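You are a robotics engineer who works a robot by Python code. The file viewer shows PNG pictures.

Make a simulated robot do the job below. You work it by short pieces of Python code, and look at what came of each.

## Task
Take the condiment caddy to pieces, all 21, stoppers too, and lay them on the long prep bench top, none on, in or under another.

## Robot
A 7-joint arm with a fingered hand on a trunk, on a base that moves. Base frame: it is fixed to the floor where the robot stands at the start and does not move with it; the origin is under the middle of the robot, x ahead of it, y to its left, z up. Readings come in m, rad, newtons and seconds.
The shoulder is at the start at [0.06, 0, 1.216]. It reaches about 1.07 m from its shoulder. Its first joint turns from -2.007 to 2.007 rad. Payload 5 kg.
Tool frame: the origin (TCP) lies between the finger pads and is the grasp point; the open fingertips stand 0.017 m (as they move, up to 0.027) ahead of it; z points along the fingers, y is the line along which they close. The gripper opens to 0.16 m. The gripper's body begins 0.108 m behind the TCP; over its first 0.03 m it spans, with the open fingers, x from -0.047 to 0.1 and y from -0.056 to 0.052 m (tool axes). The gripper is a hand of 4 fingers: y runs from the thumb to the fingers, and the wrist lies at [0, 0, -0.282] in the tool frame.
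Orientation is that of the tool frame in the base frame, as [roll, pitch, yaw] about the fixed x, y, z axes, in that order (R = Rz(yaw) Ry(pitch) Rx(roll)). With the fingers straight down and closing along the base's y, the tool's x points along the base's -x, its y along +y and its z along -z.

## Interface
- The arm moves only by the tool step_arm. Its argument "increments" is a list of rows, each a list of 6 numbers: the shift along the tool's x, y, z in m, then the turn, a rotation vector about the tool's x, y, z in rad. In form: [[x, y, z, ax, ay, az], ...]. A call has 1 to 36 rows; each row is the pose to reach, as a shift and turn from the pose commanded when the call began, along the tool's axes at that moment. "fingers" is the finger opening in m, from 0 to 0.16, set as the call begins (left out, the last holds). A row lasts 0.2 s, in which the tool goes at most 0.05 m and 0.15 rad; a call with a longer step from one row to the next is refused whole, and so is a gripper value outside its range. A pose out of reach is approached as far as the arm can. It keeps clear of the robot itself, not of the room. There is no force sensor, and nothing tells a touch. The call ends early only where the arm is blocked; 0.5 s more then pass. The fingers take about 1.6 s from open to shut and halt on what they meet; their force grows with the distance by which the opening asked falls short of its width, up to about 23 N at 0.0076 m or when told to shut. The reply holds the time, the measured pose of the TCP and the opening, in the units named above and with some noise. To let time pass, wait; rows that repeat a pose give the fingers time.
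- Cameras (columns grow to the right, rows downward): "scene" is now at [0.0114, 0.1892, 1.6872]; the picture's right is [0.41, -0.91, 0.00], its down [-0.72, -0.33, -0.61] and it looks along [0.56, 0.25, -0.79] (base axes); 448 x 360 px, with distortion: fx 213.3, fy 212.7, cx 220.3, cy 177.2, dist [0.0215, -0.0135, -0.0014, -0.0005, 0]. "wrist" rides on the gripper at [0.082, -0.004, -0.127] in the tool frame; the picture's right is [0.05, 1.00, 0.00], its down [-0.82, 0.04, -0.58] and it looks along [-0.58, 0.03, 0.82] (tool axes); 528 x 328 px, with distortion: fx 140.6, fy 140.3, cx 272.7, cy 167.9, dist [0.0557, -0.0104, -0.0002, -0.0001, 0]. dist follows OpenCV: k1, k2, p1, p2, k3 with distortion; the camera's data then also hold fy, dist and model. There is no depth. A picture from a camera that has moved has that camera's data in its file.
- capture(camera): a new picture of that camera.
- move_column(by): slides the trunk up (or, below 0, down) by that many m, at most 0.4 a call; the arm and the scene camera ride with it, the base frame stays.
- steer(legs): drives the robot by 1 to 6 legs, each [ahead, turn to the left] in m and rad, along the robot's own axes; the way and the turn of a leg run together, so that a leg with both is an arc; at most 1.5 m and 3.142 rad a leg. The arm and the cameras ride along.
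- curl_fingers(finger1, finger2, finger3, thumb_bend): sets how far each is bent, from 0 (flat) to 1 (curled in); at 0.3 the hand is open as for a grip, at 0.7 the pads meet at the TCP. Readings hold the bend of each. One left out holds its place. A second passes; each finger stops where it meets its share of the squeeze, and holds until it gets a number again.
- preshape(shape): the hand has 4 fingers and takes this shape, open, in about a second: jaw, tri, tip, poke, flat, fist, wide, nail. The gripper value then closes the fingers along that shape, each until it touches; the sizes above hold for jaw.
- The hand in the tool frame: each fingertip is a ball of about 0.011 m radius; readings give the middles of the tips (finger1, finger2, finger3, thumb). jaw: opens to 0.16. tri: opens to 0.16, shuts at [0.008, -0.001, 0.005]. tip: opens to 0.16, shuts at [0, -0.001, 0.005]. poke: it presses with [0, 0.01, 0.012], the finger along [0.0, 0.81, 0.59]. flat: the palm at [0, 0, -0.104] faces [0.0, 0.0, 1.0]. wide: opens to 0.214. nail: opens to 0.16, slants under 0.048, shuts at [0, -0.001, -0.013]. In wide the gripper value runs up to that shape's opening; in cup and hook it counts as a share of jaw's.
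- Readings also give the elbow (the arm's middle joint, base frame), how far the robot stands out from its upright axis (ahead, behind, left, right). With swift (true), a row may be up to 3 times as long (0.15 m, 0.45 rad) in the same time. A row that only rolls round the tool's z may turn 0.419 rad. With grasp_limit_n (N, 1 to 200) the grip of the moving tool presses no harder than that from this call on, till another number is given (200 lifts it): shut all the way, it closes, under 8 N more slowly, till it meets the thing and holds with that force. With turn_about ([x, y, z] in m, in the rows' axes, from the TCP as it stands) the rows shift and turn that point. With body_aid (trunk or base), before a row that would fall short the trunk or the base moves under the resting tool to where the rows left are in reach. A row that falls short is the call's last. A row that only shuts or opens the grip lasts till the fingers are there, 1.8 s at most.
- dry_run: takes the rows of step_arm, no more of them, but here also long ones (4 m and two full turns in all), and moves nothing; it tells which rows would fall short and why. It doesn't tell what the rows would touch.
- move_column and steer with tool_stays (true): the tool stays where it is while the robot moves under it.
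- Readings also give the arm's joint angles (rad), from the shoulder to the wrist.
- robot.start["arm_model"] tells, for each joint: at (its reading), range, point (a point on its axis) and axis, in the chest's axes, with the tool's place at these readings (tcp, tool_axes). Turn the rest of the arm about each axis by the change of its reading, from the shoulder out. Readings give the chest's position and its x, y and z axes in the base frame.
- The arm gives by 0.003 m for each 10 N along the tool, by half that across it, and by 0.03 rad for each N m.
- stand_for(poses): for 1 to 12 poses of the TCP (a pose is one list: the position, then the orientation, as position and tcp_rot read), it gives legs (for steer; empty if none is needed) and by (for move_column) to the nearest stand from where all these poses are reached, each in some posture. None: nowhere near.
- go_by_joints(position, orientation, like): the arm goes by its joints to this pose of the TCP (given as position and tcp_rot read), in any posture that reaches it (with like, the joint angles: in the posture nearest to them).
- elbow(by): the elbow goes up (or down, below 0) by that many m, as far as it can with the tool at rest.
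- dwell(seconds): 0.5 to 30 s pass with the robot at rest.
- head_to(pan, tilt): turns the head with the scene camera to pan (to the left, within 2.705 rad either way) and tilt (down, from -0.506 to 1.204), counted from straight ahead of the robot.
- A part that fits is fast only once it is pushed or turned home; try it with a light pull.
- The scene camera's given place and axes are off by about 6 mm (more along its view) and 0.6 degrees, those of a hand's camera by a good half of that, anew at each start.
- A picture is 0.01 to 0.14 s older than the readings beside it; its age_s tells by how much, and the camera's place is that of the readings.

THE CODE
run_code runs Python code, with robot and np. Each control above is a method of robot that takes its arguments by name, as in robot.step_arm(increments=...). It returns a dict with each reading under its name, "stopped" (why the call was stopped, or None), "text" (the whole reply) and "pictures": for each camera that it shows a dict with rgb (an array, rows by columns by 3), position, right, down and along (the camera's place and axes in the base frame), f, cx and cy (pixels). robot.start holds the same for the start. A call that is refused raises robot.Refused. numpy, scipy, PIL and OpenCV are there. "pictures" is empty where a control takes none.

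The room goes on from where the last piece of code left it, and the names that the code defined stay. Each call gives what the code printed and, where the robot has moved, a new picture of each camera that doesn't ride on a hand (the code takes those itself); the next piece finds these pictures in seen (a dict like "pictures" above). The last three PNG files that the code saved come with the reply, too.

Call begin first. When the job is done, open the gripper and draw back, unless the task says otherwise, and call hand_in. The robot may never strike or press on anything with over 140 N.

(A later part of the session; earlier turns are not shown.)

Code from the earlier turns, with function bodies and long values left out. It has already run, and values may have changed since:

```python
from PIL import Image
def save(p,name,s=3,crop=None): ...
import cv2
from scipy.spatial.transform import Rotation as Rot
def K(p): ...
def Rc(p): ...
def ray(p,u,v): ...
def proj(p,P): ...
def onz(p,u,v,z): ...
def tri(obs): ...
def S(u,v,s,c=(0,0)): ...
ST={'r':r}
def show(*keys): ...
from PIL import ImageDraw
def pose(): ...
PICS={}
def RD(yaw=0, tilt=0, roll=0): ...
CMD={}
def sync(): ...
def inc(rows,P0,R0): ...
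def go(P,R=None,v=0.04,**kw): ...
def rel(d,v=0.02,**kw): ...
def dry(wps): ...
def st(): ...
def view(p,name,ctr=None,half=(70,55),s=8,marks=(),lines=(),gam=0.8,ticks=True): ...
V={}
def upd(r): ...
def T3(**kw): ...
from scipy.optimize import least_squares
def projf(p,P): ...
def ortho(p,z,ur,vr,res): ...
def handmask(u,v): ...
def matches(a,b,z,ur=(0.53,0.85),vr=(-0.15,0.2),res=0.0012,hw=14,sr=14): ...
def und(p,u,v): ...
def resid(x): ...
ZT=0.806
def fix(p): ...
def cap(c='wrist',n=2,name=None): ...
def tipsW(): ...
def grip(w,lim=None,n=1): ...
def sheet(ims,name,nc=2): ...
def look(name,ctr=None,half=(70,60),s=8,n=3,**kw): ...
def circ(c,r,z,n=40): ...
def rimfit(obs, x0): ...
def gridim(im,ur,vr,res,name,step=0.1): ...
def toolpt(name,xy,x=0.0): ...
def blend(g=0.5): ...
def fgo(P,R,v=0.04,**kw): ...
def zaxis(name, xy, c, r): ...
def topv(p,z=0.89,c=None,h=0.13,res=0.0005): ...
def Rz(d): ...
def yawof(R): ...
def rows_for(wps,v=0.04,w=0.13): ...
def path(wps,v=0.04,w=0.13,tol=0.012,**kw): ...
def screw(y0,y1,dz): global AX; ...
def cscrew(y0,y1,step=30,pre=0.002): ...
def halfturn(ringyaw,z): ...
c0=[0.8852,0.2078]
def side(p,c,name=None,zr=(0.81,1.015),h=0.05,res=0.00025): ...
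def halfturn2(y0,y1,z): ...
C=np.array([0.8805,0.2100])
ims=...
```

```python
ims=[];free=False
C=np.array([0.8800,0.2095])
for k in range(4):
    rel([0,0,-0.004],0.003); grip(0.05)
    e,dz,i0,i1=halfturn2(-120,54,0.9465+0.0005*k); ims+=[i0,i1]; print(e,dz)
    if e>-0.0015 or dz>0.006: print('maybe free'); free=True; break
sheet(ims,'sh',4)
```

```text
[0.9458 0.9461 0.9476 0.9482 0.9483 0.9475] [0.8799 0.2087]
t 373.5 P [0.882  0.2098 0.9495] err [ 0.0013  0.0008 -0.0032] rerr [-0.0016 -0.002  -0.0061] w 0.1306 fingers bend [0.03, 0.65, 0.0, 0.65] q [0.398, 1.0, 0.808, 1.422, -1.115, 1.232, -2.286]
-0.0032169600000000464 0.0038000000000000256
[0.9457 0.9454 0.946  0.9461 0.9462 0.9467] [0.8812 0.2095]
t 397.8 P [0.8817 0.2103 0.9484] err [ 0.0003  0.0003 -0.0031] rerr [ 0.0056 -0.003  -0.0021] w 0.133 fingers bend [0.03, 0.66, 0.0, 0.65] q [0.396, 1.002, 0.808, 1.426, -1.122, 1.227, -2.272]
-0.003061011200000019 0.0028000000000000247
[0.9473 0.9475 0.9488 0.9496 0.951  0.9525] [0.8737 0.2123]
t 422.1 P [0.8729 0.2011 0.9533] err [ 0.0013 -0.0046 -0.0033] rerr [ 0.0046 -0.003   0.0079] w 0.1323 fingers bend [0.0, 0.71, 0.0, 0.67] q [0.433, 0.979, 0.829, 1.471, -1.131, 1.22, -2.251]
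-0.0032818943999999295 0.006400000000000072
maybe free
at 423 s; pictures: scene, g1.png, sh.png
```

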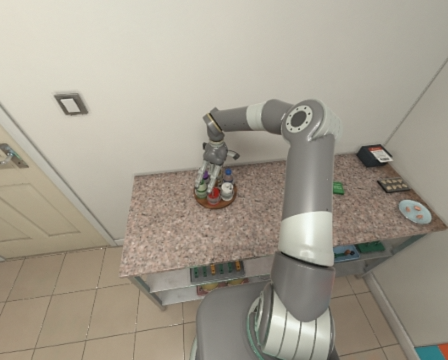

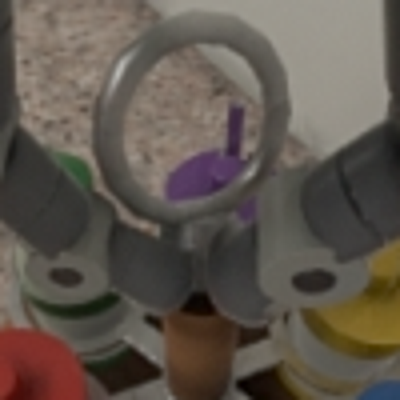

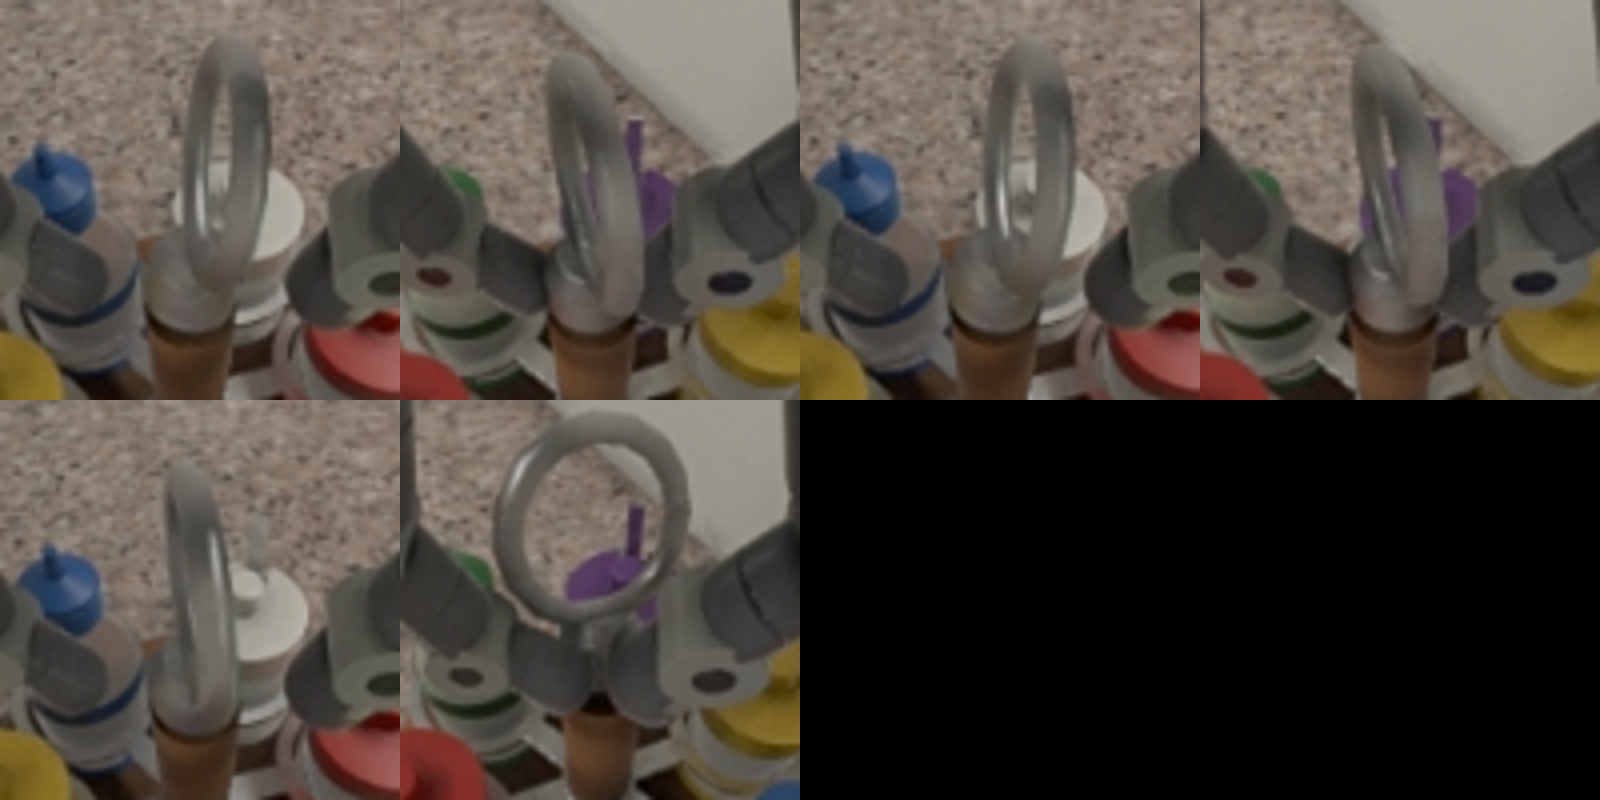

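```python
rel([0.001,-0.003,-0.003],0.003); grip(0.085); st()
go(CMD['P']+[0,0,0.09],None,0.02); blend()
a=look('g1',[C[0],C[1],0.95],(70,60),8,marks=[[C[0],C[1],z] for z in (0.85,0.928,0.98)])
fgo([0.74,0.21,1.06],RD(0,10)); upd(robot.preshape(shape='wide'))
fgo([0.76,0.21,0.97],RD(0,30)); fgo([0.81,0.21,0.94],RD(0,38),0.02); st()
a=look('g2',[C[0],C[1],0.92],(50,60),10)
side(PICS['g2'],C,zr=(0.81,1.025)).save('sd.png')
```

```text
t 424.5 P [0.8717 0.2016 0.9534] err [-0.0009 -0.0011 -0.0002] rerr [ 0.0036 -0.005   0.0059] w 0.0854 tip bend [0.01, 0.49, 0.02, 0.48] q [0.435, 0.981, 0.831, 1.47, -1.127, 1.222, -2.26]
t 432.3 P [0.8098 0.2102 0.9436] err [-0.0001  0.0001  0.0018] rerr [-0.0005 -0.0005  0.0008] w 0.2121 wide bend [0.08, 0.08, 0.08, 0.0] q [0.318, 0.63, 0.532, 2.258, -2.555, 0.565, 0.667]
at 433 s; pictures: scene, g1.png, g2.png, sd.png
```

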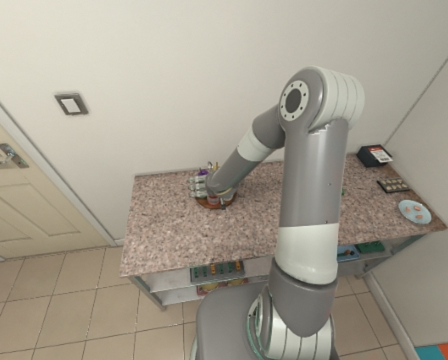

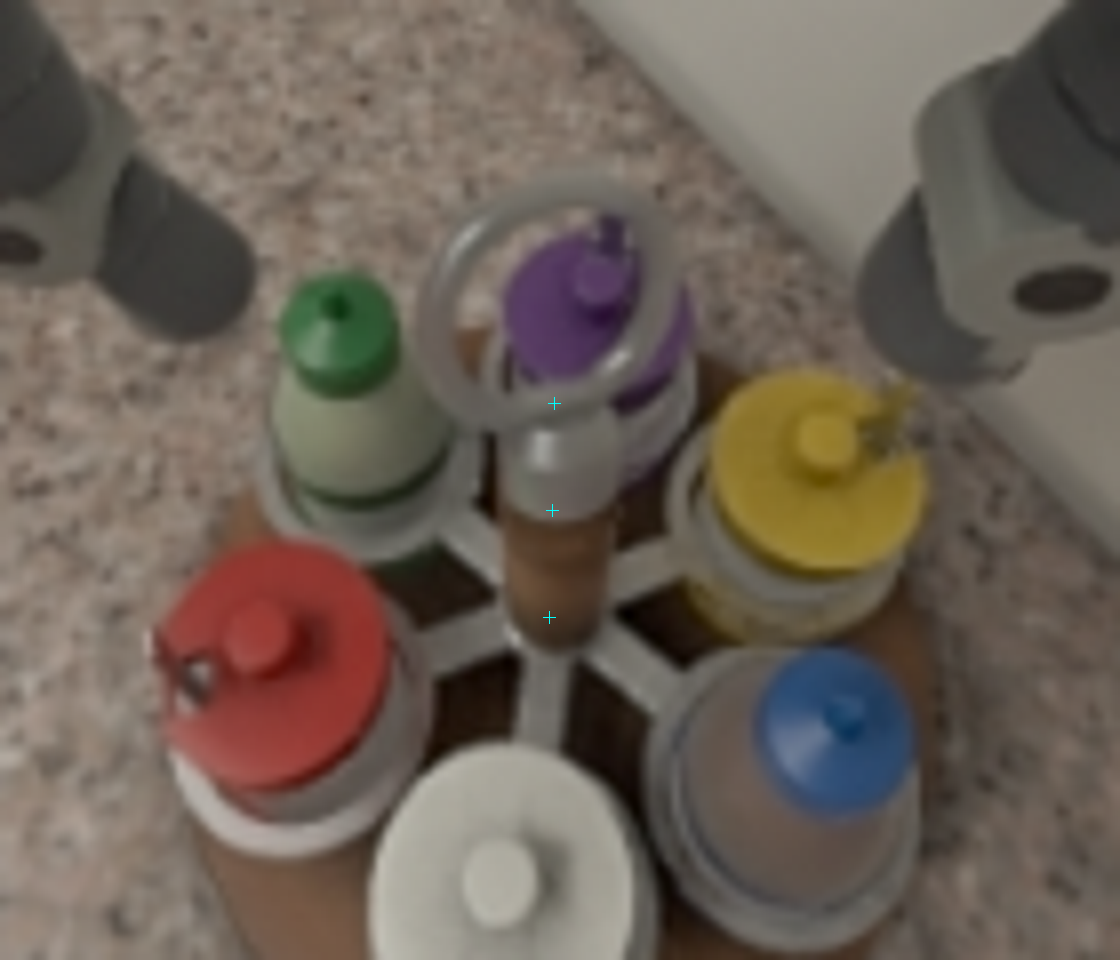

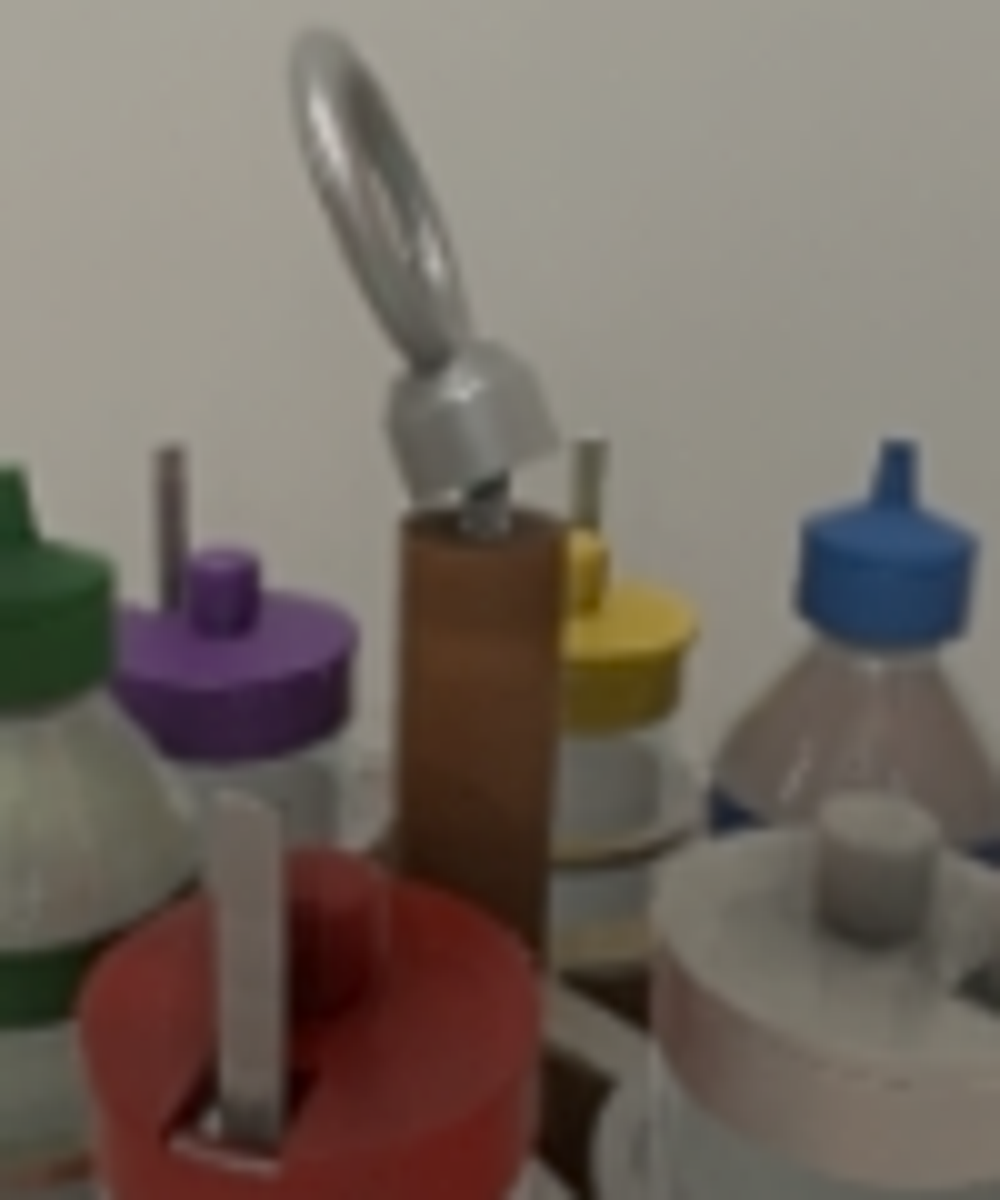

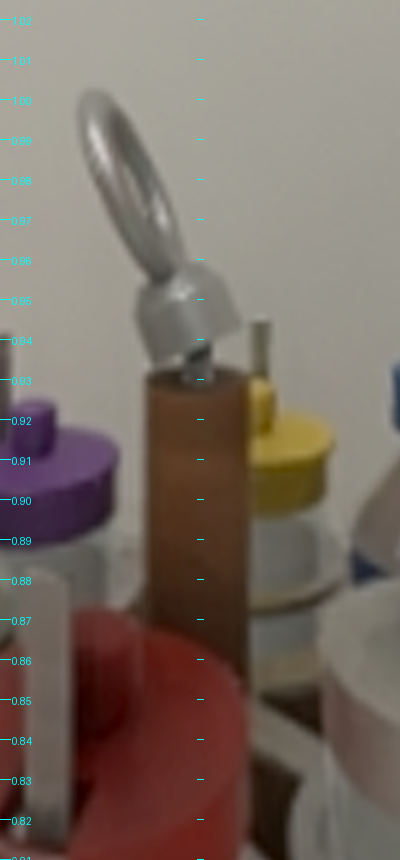

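```python
fgo([0.76,0.21,0.97],RD(0,30),0.03); fgo([0.72,0.30,1.0],RD(-30,20));fgo([0.80,0.36,0.97],RD(-60,25),0.03);fgo([0.84,0.30,0.97],RD(-62,25),0.02); st()
a=look('g3',[C[0],C[1],0.96],(50,50),10)
```

```text
t 438.0 P [0.8392 0.3012 0.968 ] err [-0.0004  0.0006 -0.001 ] rerr [ 0.0001  0.0023 -0.0022] w 0.2121 wide bend [0.08, 0.08, 0.08, 0.0] q [-0.222, 0.78, 0.312, 1.59, -1.134, 1.134, 0.197]
at 438 s; pictures: scene, g3.png
```

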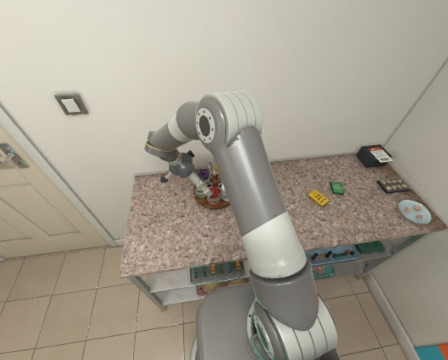

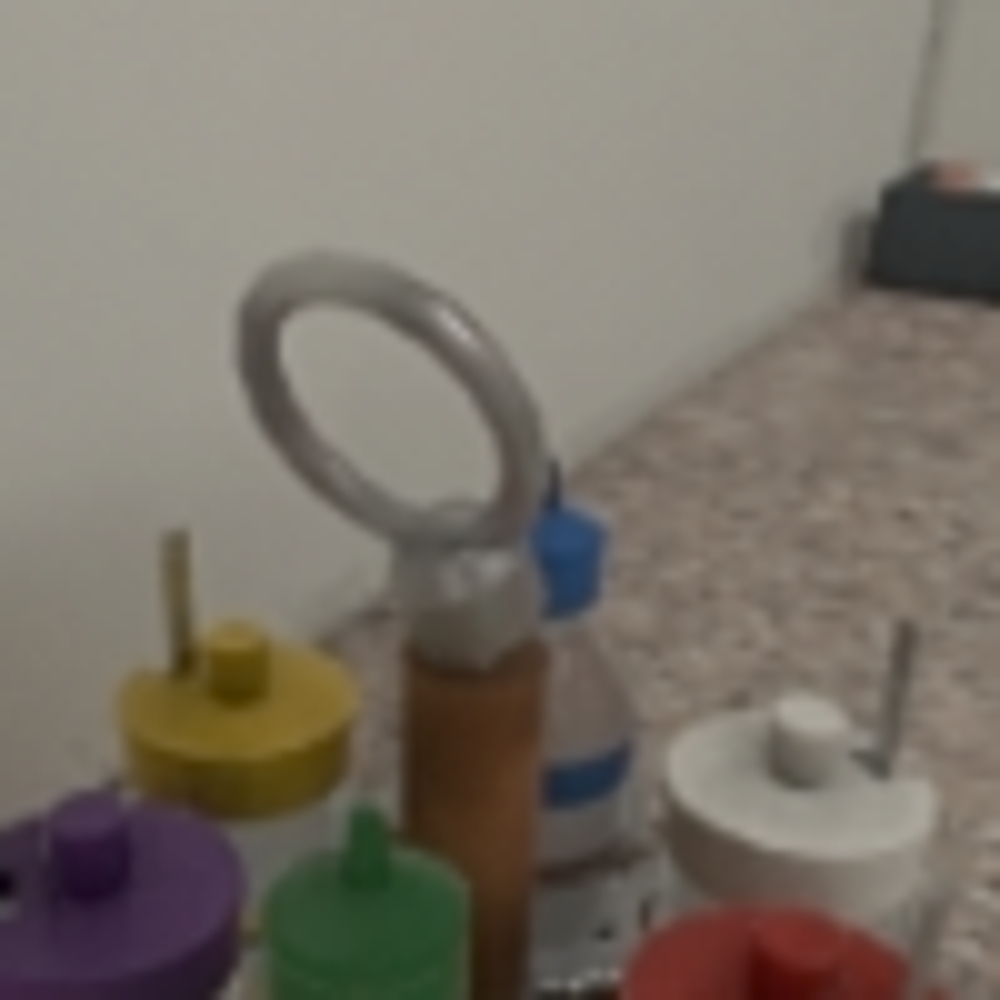

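```python
rc,e=T3(g2=(381,203),g3=(392,400),g1=(548,300));print(rc,e)
cc,e=T3(g2=(470,425),g3=(466,590),g1=(560,460));print(cc,e)
print('sleeve top',T3(g2=(484,524),g3=(478,650)))
ax=(rc-cc)/np.linalg.norm(rc-cc);print(ax,np.linalg.norm(rc-cc))
# fit ring plane
pts={'g3':[(258,340),(320,275),(430,315),(510,420),(515,500),(400,525),(300,450)],'g1':[(432,320),(480,220),(580,185),(660,260),(620,365),(490,412)],'g2':[(318,60),(330,180),(380,300),(440,230),(385,110)]}
rays=[ray(*V[k](*xy)) for k in pts for xy in pts[k]]
def f(x):
    n=np.array([np.cos(x[3])*np.cos(x[4]),np.sin(x[3])*np.cos(x[4]),np.sin(x[4])]); a=np.cross(n,[0,0,1]);a/=np.linalg.norm(a);b=np.cross(n,a)
    t=np.linspace(0,2*np.pi,400)[:,None]; Q=x[:3]+0.0248*(np.cos(t)*a+np.sin(t)*b)
    return [np.linalg.norm(np.cross(Q-o,d),axis=1).min() for o,d in rays]
s_=least_squares(f,[*rc,np.radians(90),np.radians(-22)],x_scale=[.001]*3+[.05]*2,diff_step=None);print(s_.x[:3],np.degrees(s_.x[3:]),np.abs(s_.fun).max())
```

```text
[0.89   0.2279 0.9793] [0.0008 0.0014 0.0017]
[0.8829 0.2129 0.9443] [0.0015 0.002  0.001 ]
sleeve top (array([0.8802, 0.2104, 0.9304]), array([0.0003, 0.0003]))
[0.1819 0.3872 0.9039] 0.03876120009116117
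[0.8907 0.2275 0.9781] [ 82.1375 -22.3962] 0.002222996961078589
at 438 s; pictures: none, as the robot has not moved
```

```python
fgo([0.80,0.33,1.03],RD(-55,15),0.03); fgo([0.78,0.26,1.10],RD(-8,0)); upd(robot.preshape(shape='tip')); grip(0.055,8)
n=np.array([np.cos(np.radians(82))*np.cos(.39),np.sin(np.radians(82))*np.cos(.39),-np.sin(.39)])
xt=np.array([-n[1],n[0],0]);xt/=np.linalg.norm(xt); Rg=np.c_[xt,n,np.cross(xt,n)]; print(Rg)
G=cc+0.001*ax; Pg=G-Rg@np.array([0,-0.001,0.005])
print(dry([(Pg-0.11*Rg[:,2],Rg),(Pg,Rg)]))
fgo(Pg-0.11*Rg[:,2],Rg,0.03); fgo(Pg-0.04*Rg[:,2],Rg,0.02); st()
a=look('g1',G,(70,70),4,marks=tipsW()+[G,rc])
fgo(Pg,Rg,0.008); st()
b=look('g2',G,(70,70),4,marks=tipsW()+[G,rc]); sheet([a,b],'sh')
```

```text
[[-0.9903  0.1287 -0.0529]
 [ 0.1392  0.9159 -0.3765]
 [ 0.     -0.3802 -0.9249]]
every row is in reach
fingertips at the last pose, as now bent (base frame): [[0.671, 0.649, 0.915], [0.722, 0.573, 0.931], [0.729, 0.664, 0.915], [0.74, 0.505, 0.962]]
t 447.7 P [0.8872 0.231  0.9877] err [ 0.0008 -0.      0.0006] rerr [0.0011 0.0017 0.0022] w 0.0544 tip bend [0.02, 0.56, 0.01, 0.56] q [-0.03, 0.974, 0.456, 1.19, -1.213, 1.587, -1.264]
t 449.6 P [0.8844 0.2153 0.9495] err [ 0.0004 -0.0004  0.    ] rerr [0.0004 0.0017 0.0022] w 0.0544 tip bend [0.02, 0.56, 0.01, 0.56] q [-0.007, 1.007, 0.449, 1.23, -1.208, 1.501, -1.208]
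at 450 s; pictures: scene, g1.png, g2.png, sh.png
```

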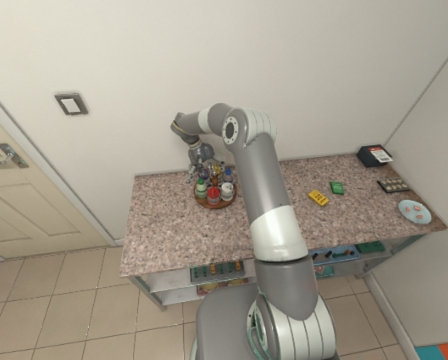

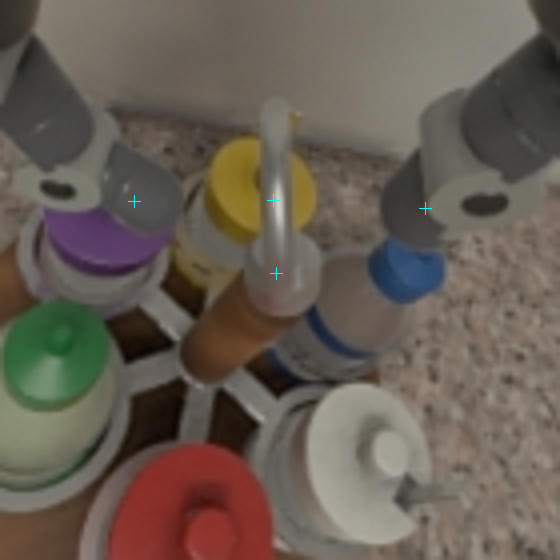

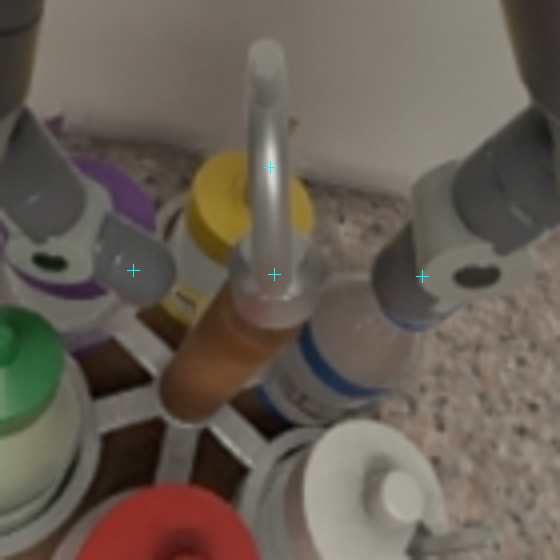

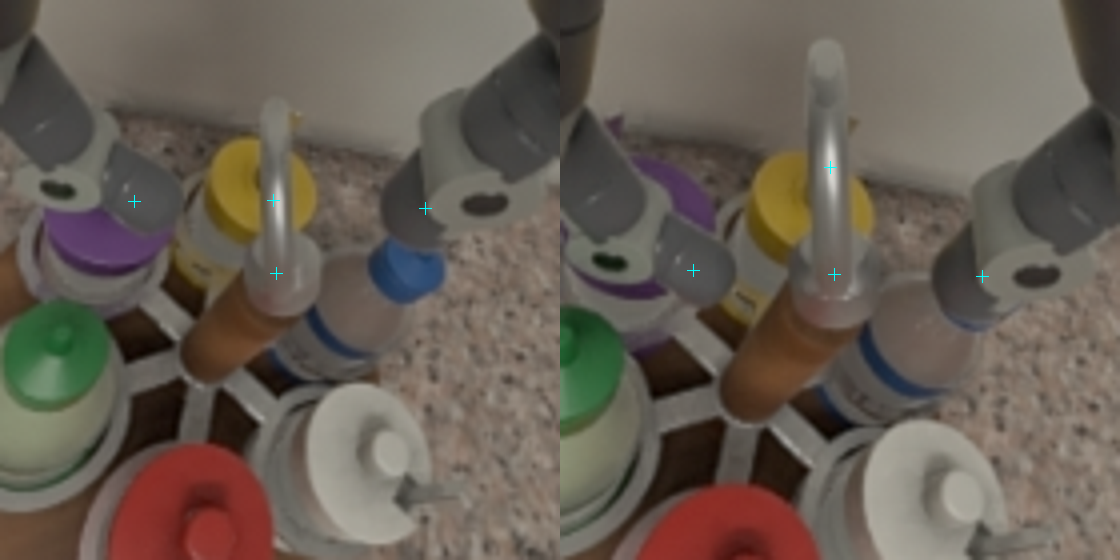

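```python
def hold13(): upd(robot.curl_fingers(finger1=0.0,finger3=0.0))
def gap():
    t=np.array(ST['r']['fingertips']); return t[1,1]-t[3,1]-0.022
grip(0.0,10); st(); hold13(); print(gap())
a=look('g1',(270,180),(70,70),4)
rel([0.0005,0.001,0.006],0.002); st()
b=look('g2',(270,180),(70,70),4)
rel([0.0005,0.001,0.006],0.002); st(); print(gap())
c=look('g3',(270,180),(70,70),4); sheet([a,b,c],'sh',3)
```

```text
t 452.2 P [0.8846 0.2147 0.95  ] err [ 0.0007 -0.001   0.0005] rerr [0.0004 0.0017 0.0022] w 0.0221 tip bend [0.13, 0.65, 0.13, 0.64] q [-0.005, 1.005, 0.449, 1.236, -1.208, 1.497, -1.203]
0.0228
t 454.8 P [0.8842 0.2162 0.955 ] err [-0.0002 -0.0004 -0.0005] rerr [ 0.0004 -0.0002  0.0029] w 0.1339 fingers bend [0.05, 0.65, 0.04, 0.64] q [-0.005, 0.995, 0.449, 1.239, -1.206, 1.504, -1.21]
t 456.6 P [0.8842 0.2197 0.9616] err [-0.0008  0.0021  0.0001] rerr [0.0004 0.0017 0.0022] w 0.1339 fingers bend [0.05, 0.65, 0.04, 0.64] q [-0.01, 0.99, 0.447, 1.23, -1.204, 1.518, -1.22]
0.0228
at 457 s; pictures: scene, g2.png, g3.png, sh.png
```

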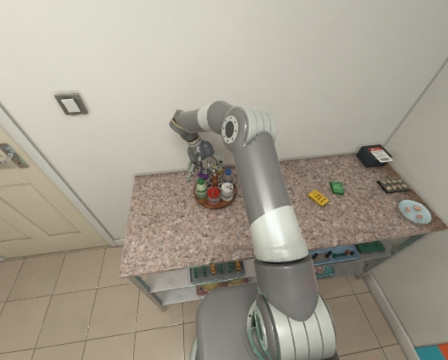

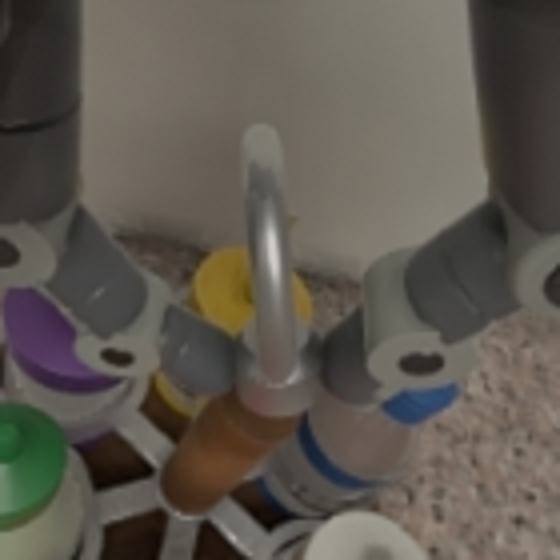

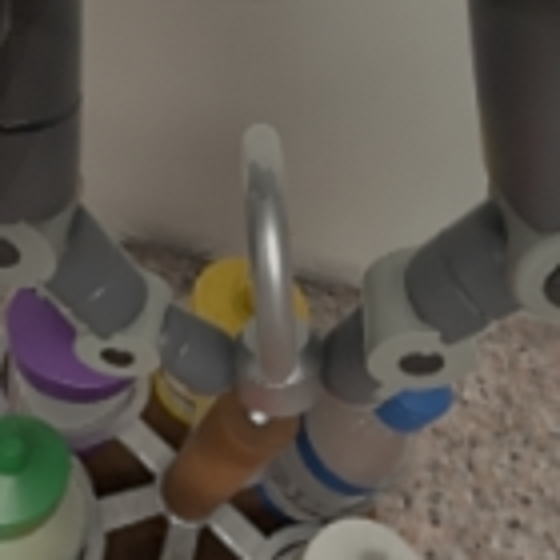

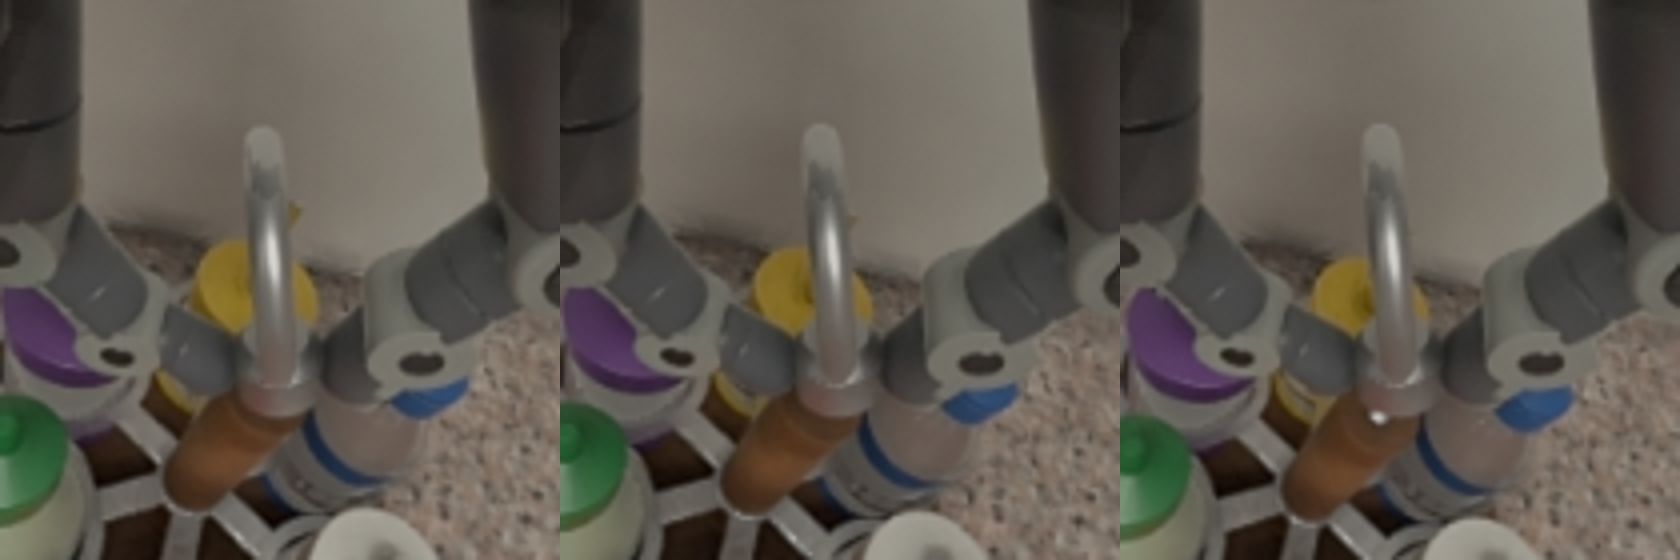

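```python
rel([0,0,0.09],0.02)
path([([0.76,0.10,1.05],RD(-8)),([0.64,-0.20,1.0],RD(-8)),([0.64,-0.20,0.88],RD(-8))],v=0.03); blend(); st()
look('g1',(270,180),(70,70),7)
upd(robot.head_to(pan=-0.75,tilt=0.95)); s1=cap('scene',n=3,name='s1'); view(s1,'s1',pose()[0],(40,40),12,marks=tipsW())
```

```text
t 463.2 P [ 0.6414 -0.2004  0.8778] err [ 0.0007 -0.0002 -0.0011] rerr [-0.0025 -0.0007 -0.0037] w 0.1339 fingers bend [0.04, 0.66, 0.04, 0.64] q [1.119, 0.813, 0.506, 1.859, -0.822, 0.74, -1.847]
at 465 s; pictures: scene, g1.png, s1.png
```

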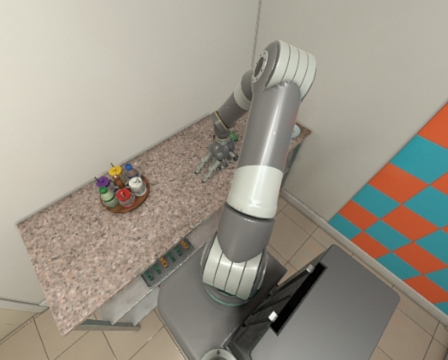

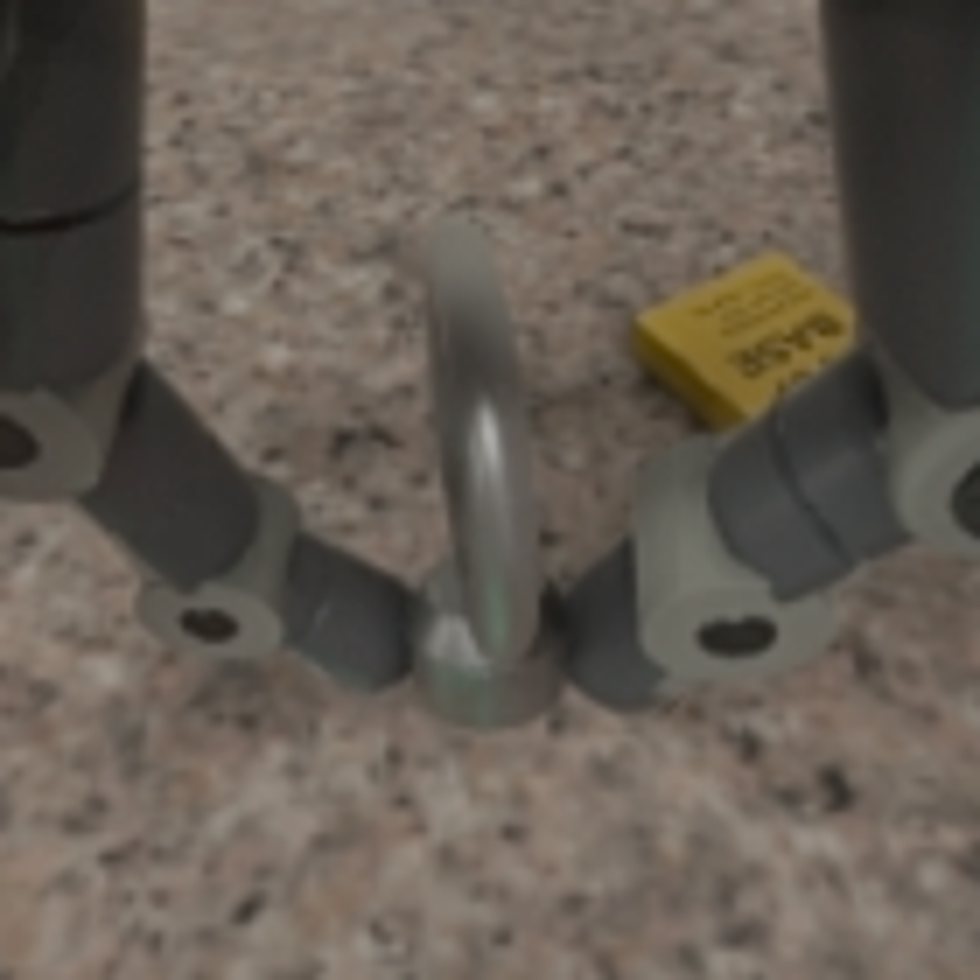

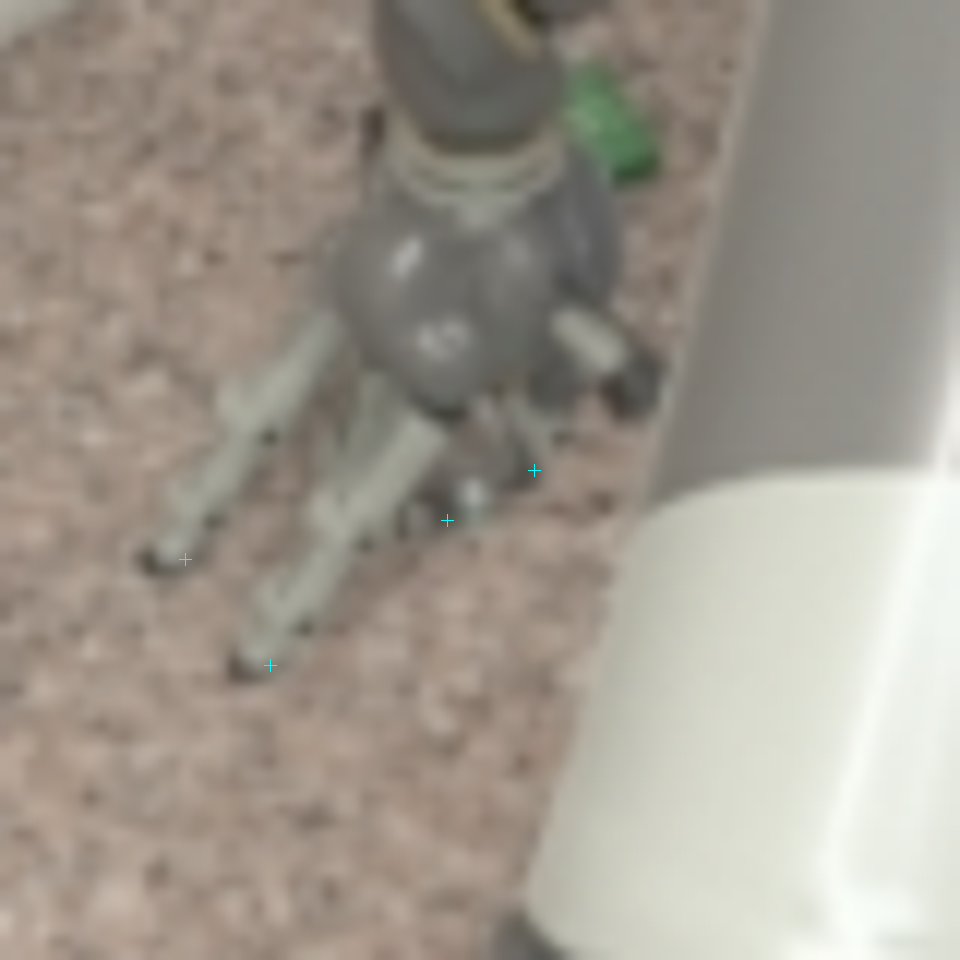

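```python
def tray_(name,xy):
    p,u,v=V[name](*xy); o,d=ray(p,u,v); P,R=p['tool']; return R.T@(o-P),R.T@d
def d2(o,d,c):
    o=o[[0,2]];d=d[[0,2]]/np.linalg.norm(d[[0,2]]); return (c-o)[0]*d[1]-(c-o)[1]*d[0]
o1,d1=tray_('g1',(455,217));o2,d2_=tray_('g1',(500,662));o3,d3=tray_('g1',(488,730))
for th in (-10,0,10,15,20,25):
    c=np.array([0,0.006])+0.038*np.array([-np.sin(np.radians(th)),-np.cos(np.radians(th))])
    b=np.array([0,0.006])+0.007*np.array([np.sin(np.radians(th)),np.cos(np.radians(th))])+0.012*np.array([np.cos(np.radians(th)),-np.sin(np.radians(th))])
    print(th,d2(o1,d1,c),d2(o2,d2_,c),d2(o3,d3,b))
```

```text
-10 0.03402658704360384 -0.017392784769675984 -0.0012103259602402397
0 0.029788823743225272 -0.02338056406281778 -0.0008374418372185249
10 0.0264994553072428 -0.028785558386770188 -0.0008857161532558264
15 0.025242867336498477 -0.031217357410007945 -0.0010678306740396354
20 0.02425842753108296 -0.03344353972405904 -0.0013536821176873548
25 0.02355362807233649 -0.03544716273730792 -0.0017410949821110092
at 465 s; pictures: none, as the robot has not moved
```

```python
def handmask(u,v):
    x=527-u;y=327-v
    ok=(u>5)&(u<522)&(v>5)&(v<322)&(y>60)
    return ok&~((x>40)&(x<400)&(y<205))
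def flow(a,b):
    # true camera motion a->b from the bench texture
    ga=cv2.cvtColor(a['rgb'],cv2.COLOR_RGB2GRAY);gb=cv2.cvtColor(b['rgb'],cv2.COLOR_RGB2GRAY)
    uu,vv=np.meshgrid(np.arange(12,520,12.),np.arange(12,320,12.)); uu=uu.ravel();vv=vv.ravel()
    k=handmask(uu,vv);uu,vv=uu[k],vv[k]
    d=und(a,uu,vv)@Rc(a).T; t=(ZT-a['position'][2])/d[:,2]; X=a['position']+d*t[:,None]
    k=(t>0)&(X[:,0]>0.535)&(X[:,0]<1.03)&(X[:,1]<0.615)&(np.linalg.norm(X-a['position'],axis=1)<0.45); X=X[k];p0=np.c_[uu[k],vv[k]].astype('f4')
    g=np.stack(projf(b,X),1).astype('f4')
    p1,s_,er=cv2.calcOpticalFlowPyrLK(ga,gb,p0.reshape(-1,1,2),g.reshape(-1,1,2).copy(),winSize=(15,15),maxLevel=1,flags=cv2.OPTFLOW_USE_INITIAL_FLOW)
    p1=p1[:,0];k=(s_[:,0]==1)&(np.linalg.norm(p1-g,axis=1)<8);X=X[k];p1=p1[k]
    R0=Rc(b)
    def f(x):
        q=dict(b);q['position']=b['position']+x[:3];q['right'],q['down'],q['along']=(Rot.from_rotvec(x[3:]).as_matrix()@R0).T
        return (np.stack(projf(q,X),1)-p1).ravel()
    s=least_squares(f,np.zeros(6),loss='cauchy',f_scale=0.2,x_scale=0.001)
    Rb=Rot.from_rotvec(s.x[3:]).as_matrix()@R0; pb=b['position']+s.x[:3]
    tc=np.array([0.0578,0.0035,0.1405])
    Pa,Ra=a['tool']; tc=Rc(a).T@(Pa-a['position'])
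    return (pb+Rb@tc)-Pa
def lower(zmin,step=0.0015,lag=0.0009,verbose=True):
    # go down until the hand stops following
    upd(robot.dwell(seconds=0.5)); a=cap(n=2); z0=CMD['P'][2]; log=[]
    while CMD['P'][2]>zmin+1e-6:
        rel([0,0,-step],step+1e-6); upd(robot.dwell(seconds=0.5)); b=cap(n=1); d=flow(a,b)
        l=d[2]-(CMD['P'][2]-z0); log.append((round(CMD['P'][2],4),round(l*1000,1)))
        if l>lag: 
            if verbose: print('touch',[(float(x),float(y)) for x,y in log],'contact z',CMD['P'][2]+l)
            return True
    print('no touch',[(float(x),float(y)) for x,y in log]); return False
fgo([0.64,-0.20,0.85],RD(-8,7),0.01); fgo([0.64,-0.20,0.832],RD(-8,7),0.005); st()
lower(0.816); st(); look('g1',(270,180),(70,70),7)
```

```text
t 467.2 P [ 0.64   -0.1998  0.8323] err [0.     0.0001 0.0002] rerr [-0.0002  0.0001 -0.0036] w 0.1339 fingers bend [0.04, 0.66, 0.04, 0.64] q [1.124, 0.867, 0.445, 1.932, -0.843, 0.45, -1.707]
touch [(0.8306, -0.7), (0.8292, -0.6), (0.8277, 0.1), (0.8262, -0.3), (0.8247, -0.2), (0.8232, 0.7), (0.8217, 0.8), (0.8202, 0.9)] contact z 0.8210951707001563
t 475.7 P [ 0.6403 -0.1996  0.8204] err [0.0003 0.0003 0.0002] rerr [-0.0002  0.0001 -0.0036] w 0.1339 fingers bend [0.04, 0.66, 0.04, 0.64] q [1.11, 0.888, 0.424, 1.925, -0.852, 0.426, -1.689]
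at 476 s; pictures: scene, g1.png
```

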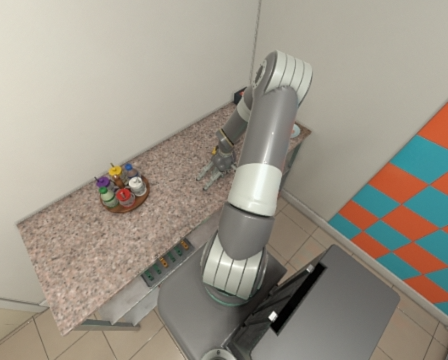

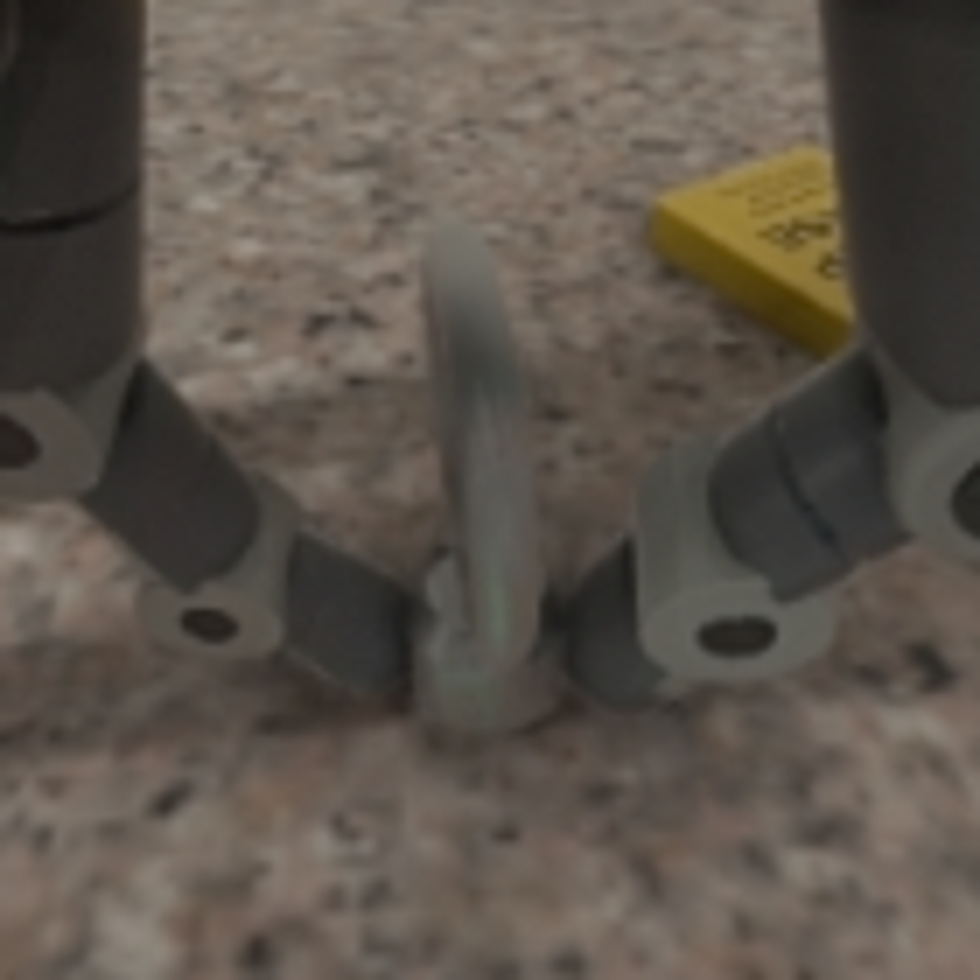

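```python
lower(0.813,0.001,0.0012); st(); look('g1',(270,180),(70,70),7)
```

```text
touch [(0.8192, 0.5), (0.8182, 1.4)] contact z 0.8195205874739598
t 478.4 P [ 0.6406 -0.1996  0.8186] err [0.0006 0.0003 0.0004] rerr [ 0.003   0.0001 -0.0036] w 0.1351 fingers bend [0.02, 0.66, 0.01, 0.64] q [1.103, 0.89, 0.421, 1.923, -0.853, 0.424, -1.684]
at 479 s; pictures: scene, g1.png
```

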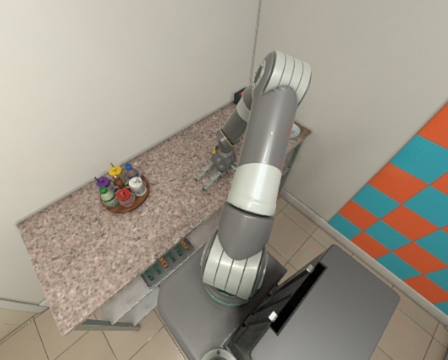

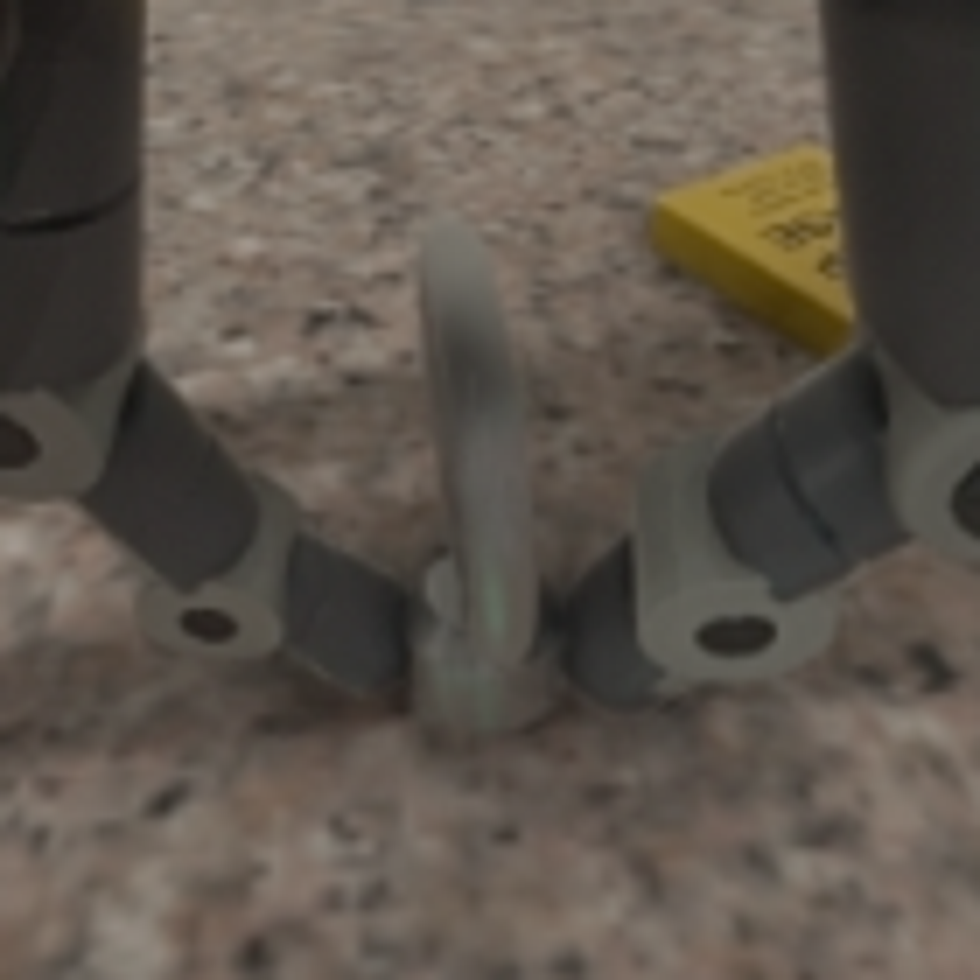

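```python
rel([0,0,0.002],0.002); grip(0.032); grip(0.05); 
a=look('g1',(270,180),(70,70),4)
rel([0,0,0.10],0.02); blend()
b=look('g2',(270,180),(70,70),4); sheet([a,b],'sh')
upd(robot.head_to(pan=-0.15,tilt=0.9))
```

```text
at 485 s; pictures: scene, g1.png, g2.png, sh.png
```

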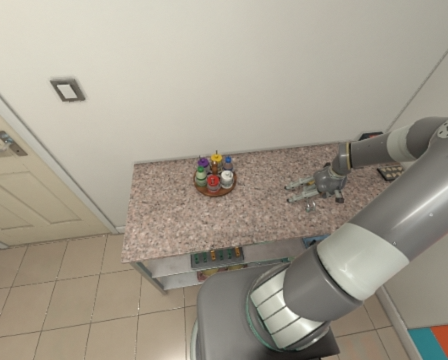

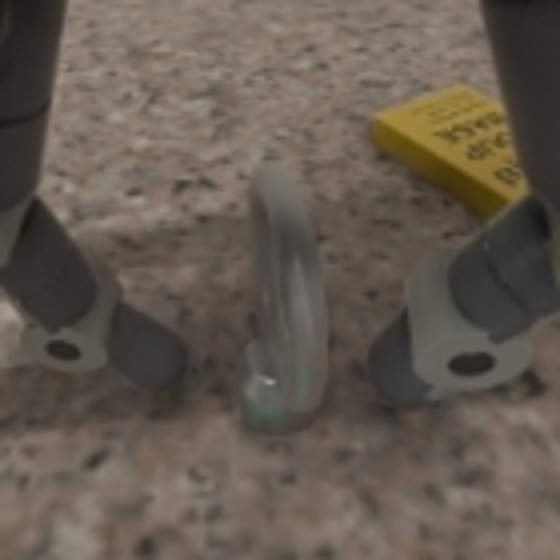

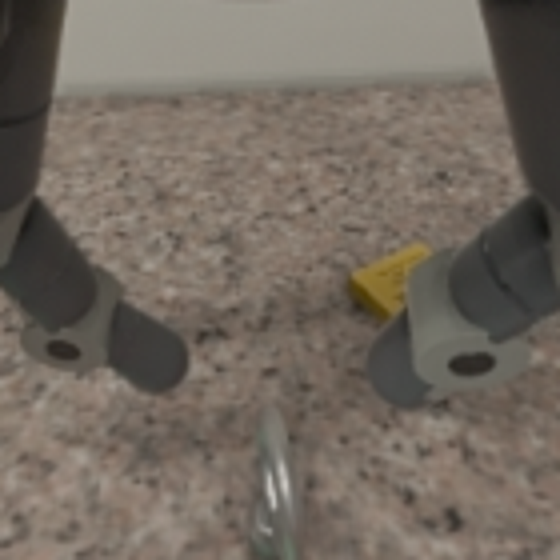

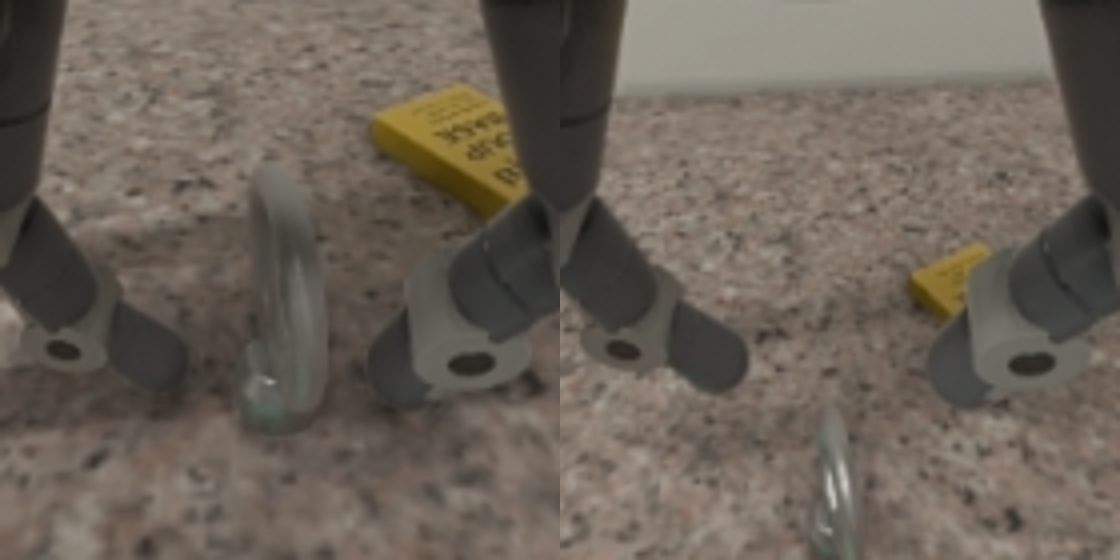

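```python
ZT0=0.804
C=np.array([0.8803,0.2102])
path([([0.66,-0.15,1.03],RD(-20)),([C[0],C[1],1.03],RD(-76))]); blend()
fgo([C[0],C[1],0.96],RD(-76),0.02); fgo([C[0],C[1],0.925],RD(-76),0.01); st()
look('g1',[C[0],C[1],0.92],(90,70),6,marks=tipsW()+[[C[0],C[1],z] for z in (0.85,0.92,0.93,0.94)])
```

```text
t 491.3 P [0.8786 0.211  0.9247] err [-0.0008  0.0004 -0.0001] rerr [ 0.0018 -0.0007  0.0029] w 0.0496 tip bend [0.01, 0.58, 0.01, 0.57] q [0.173, 0.915, 0.424, 1.424, -0.712, 1.051, -0.143]
at 492 s; pictures: scene, g1.png
```

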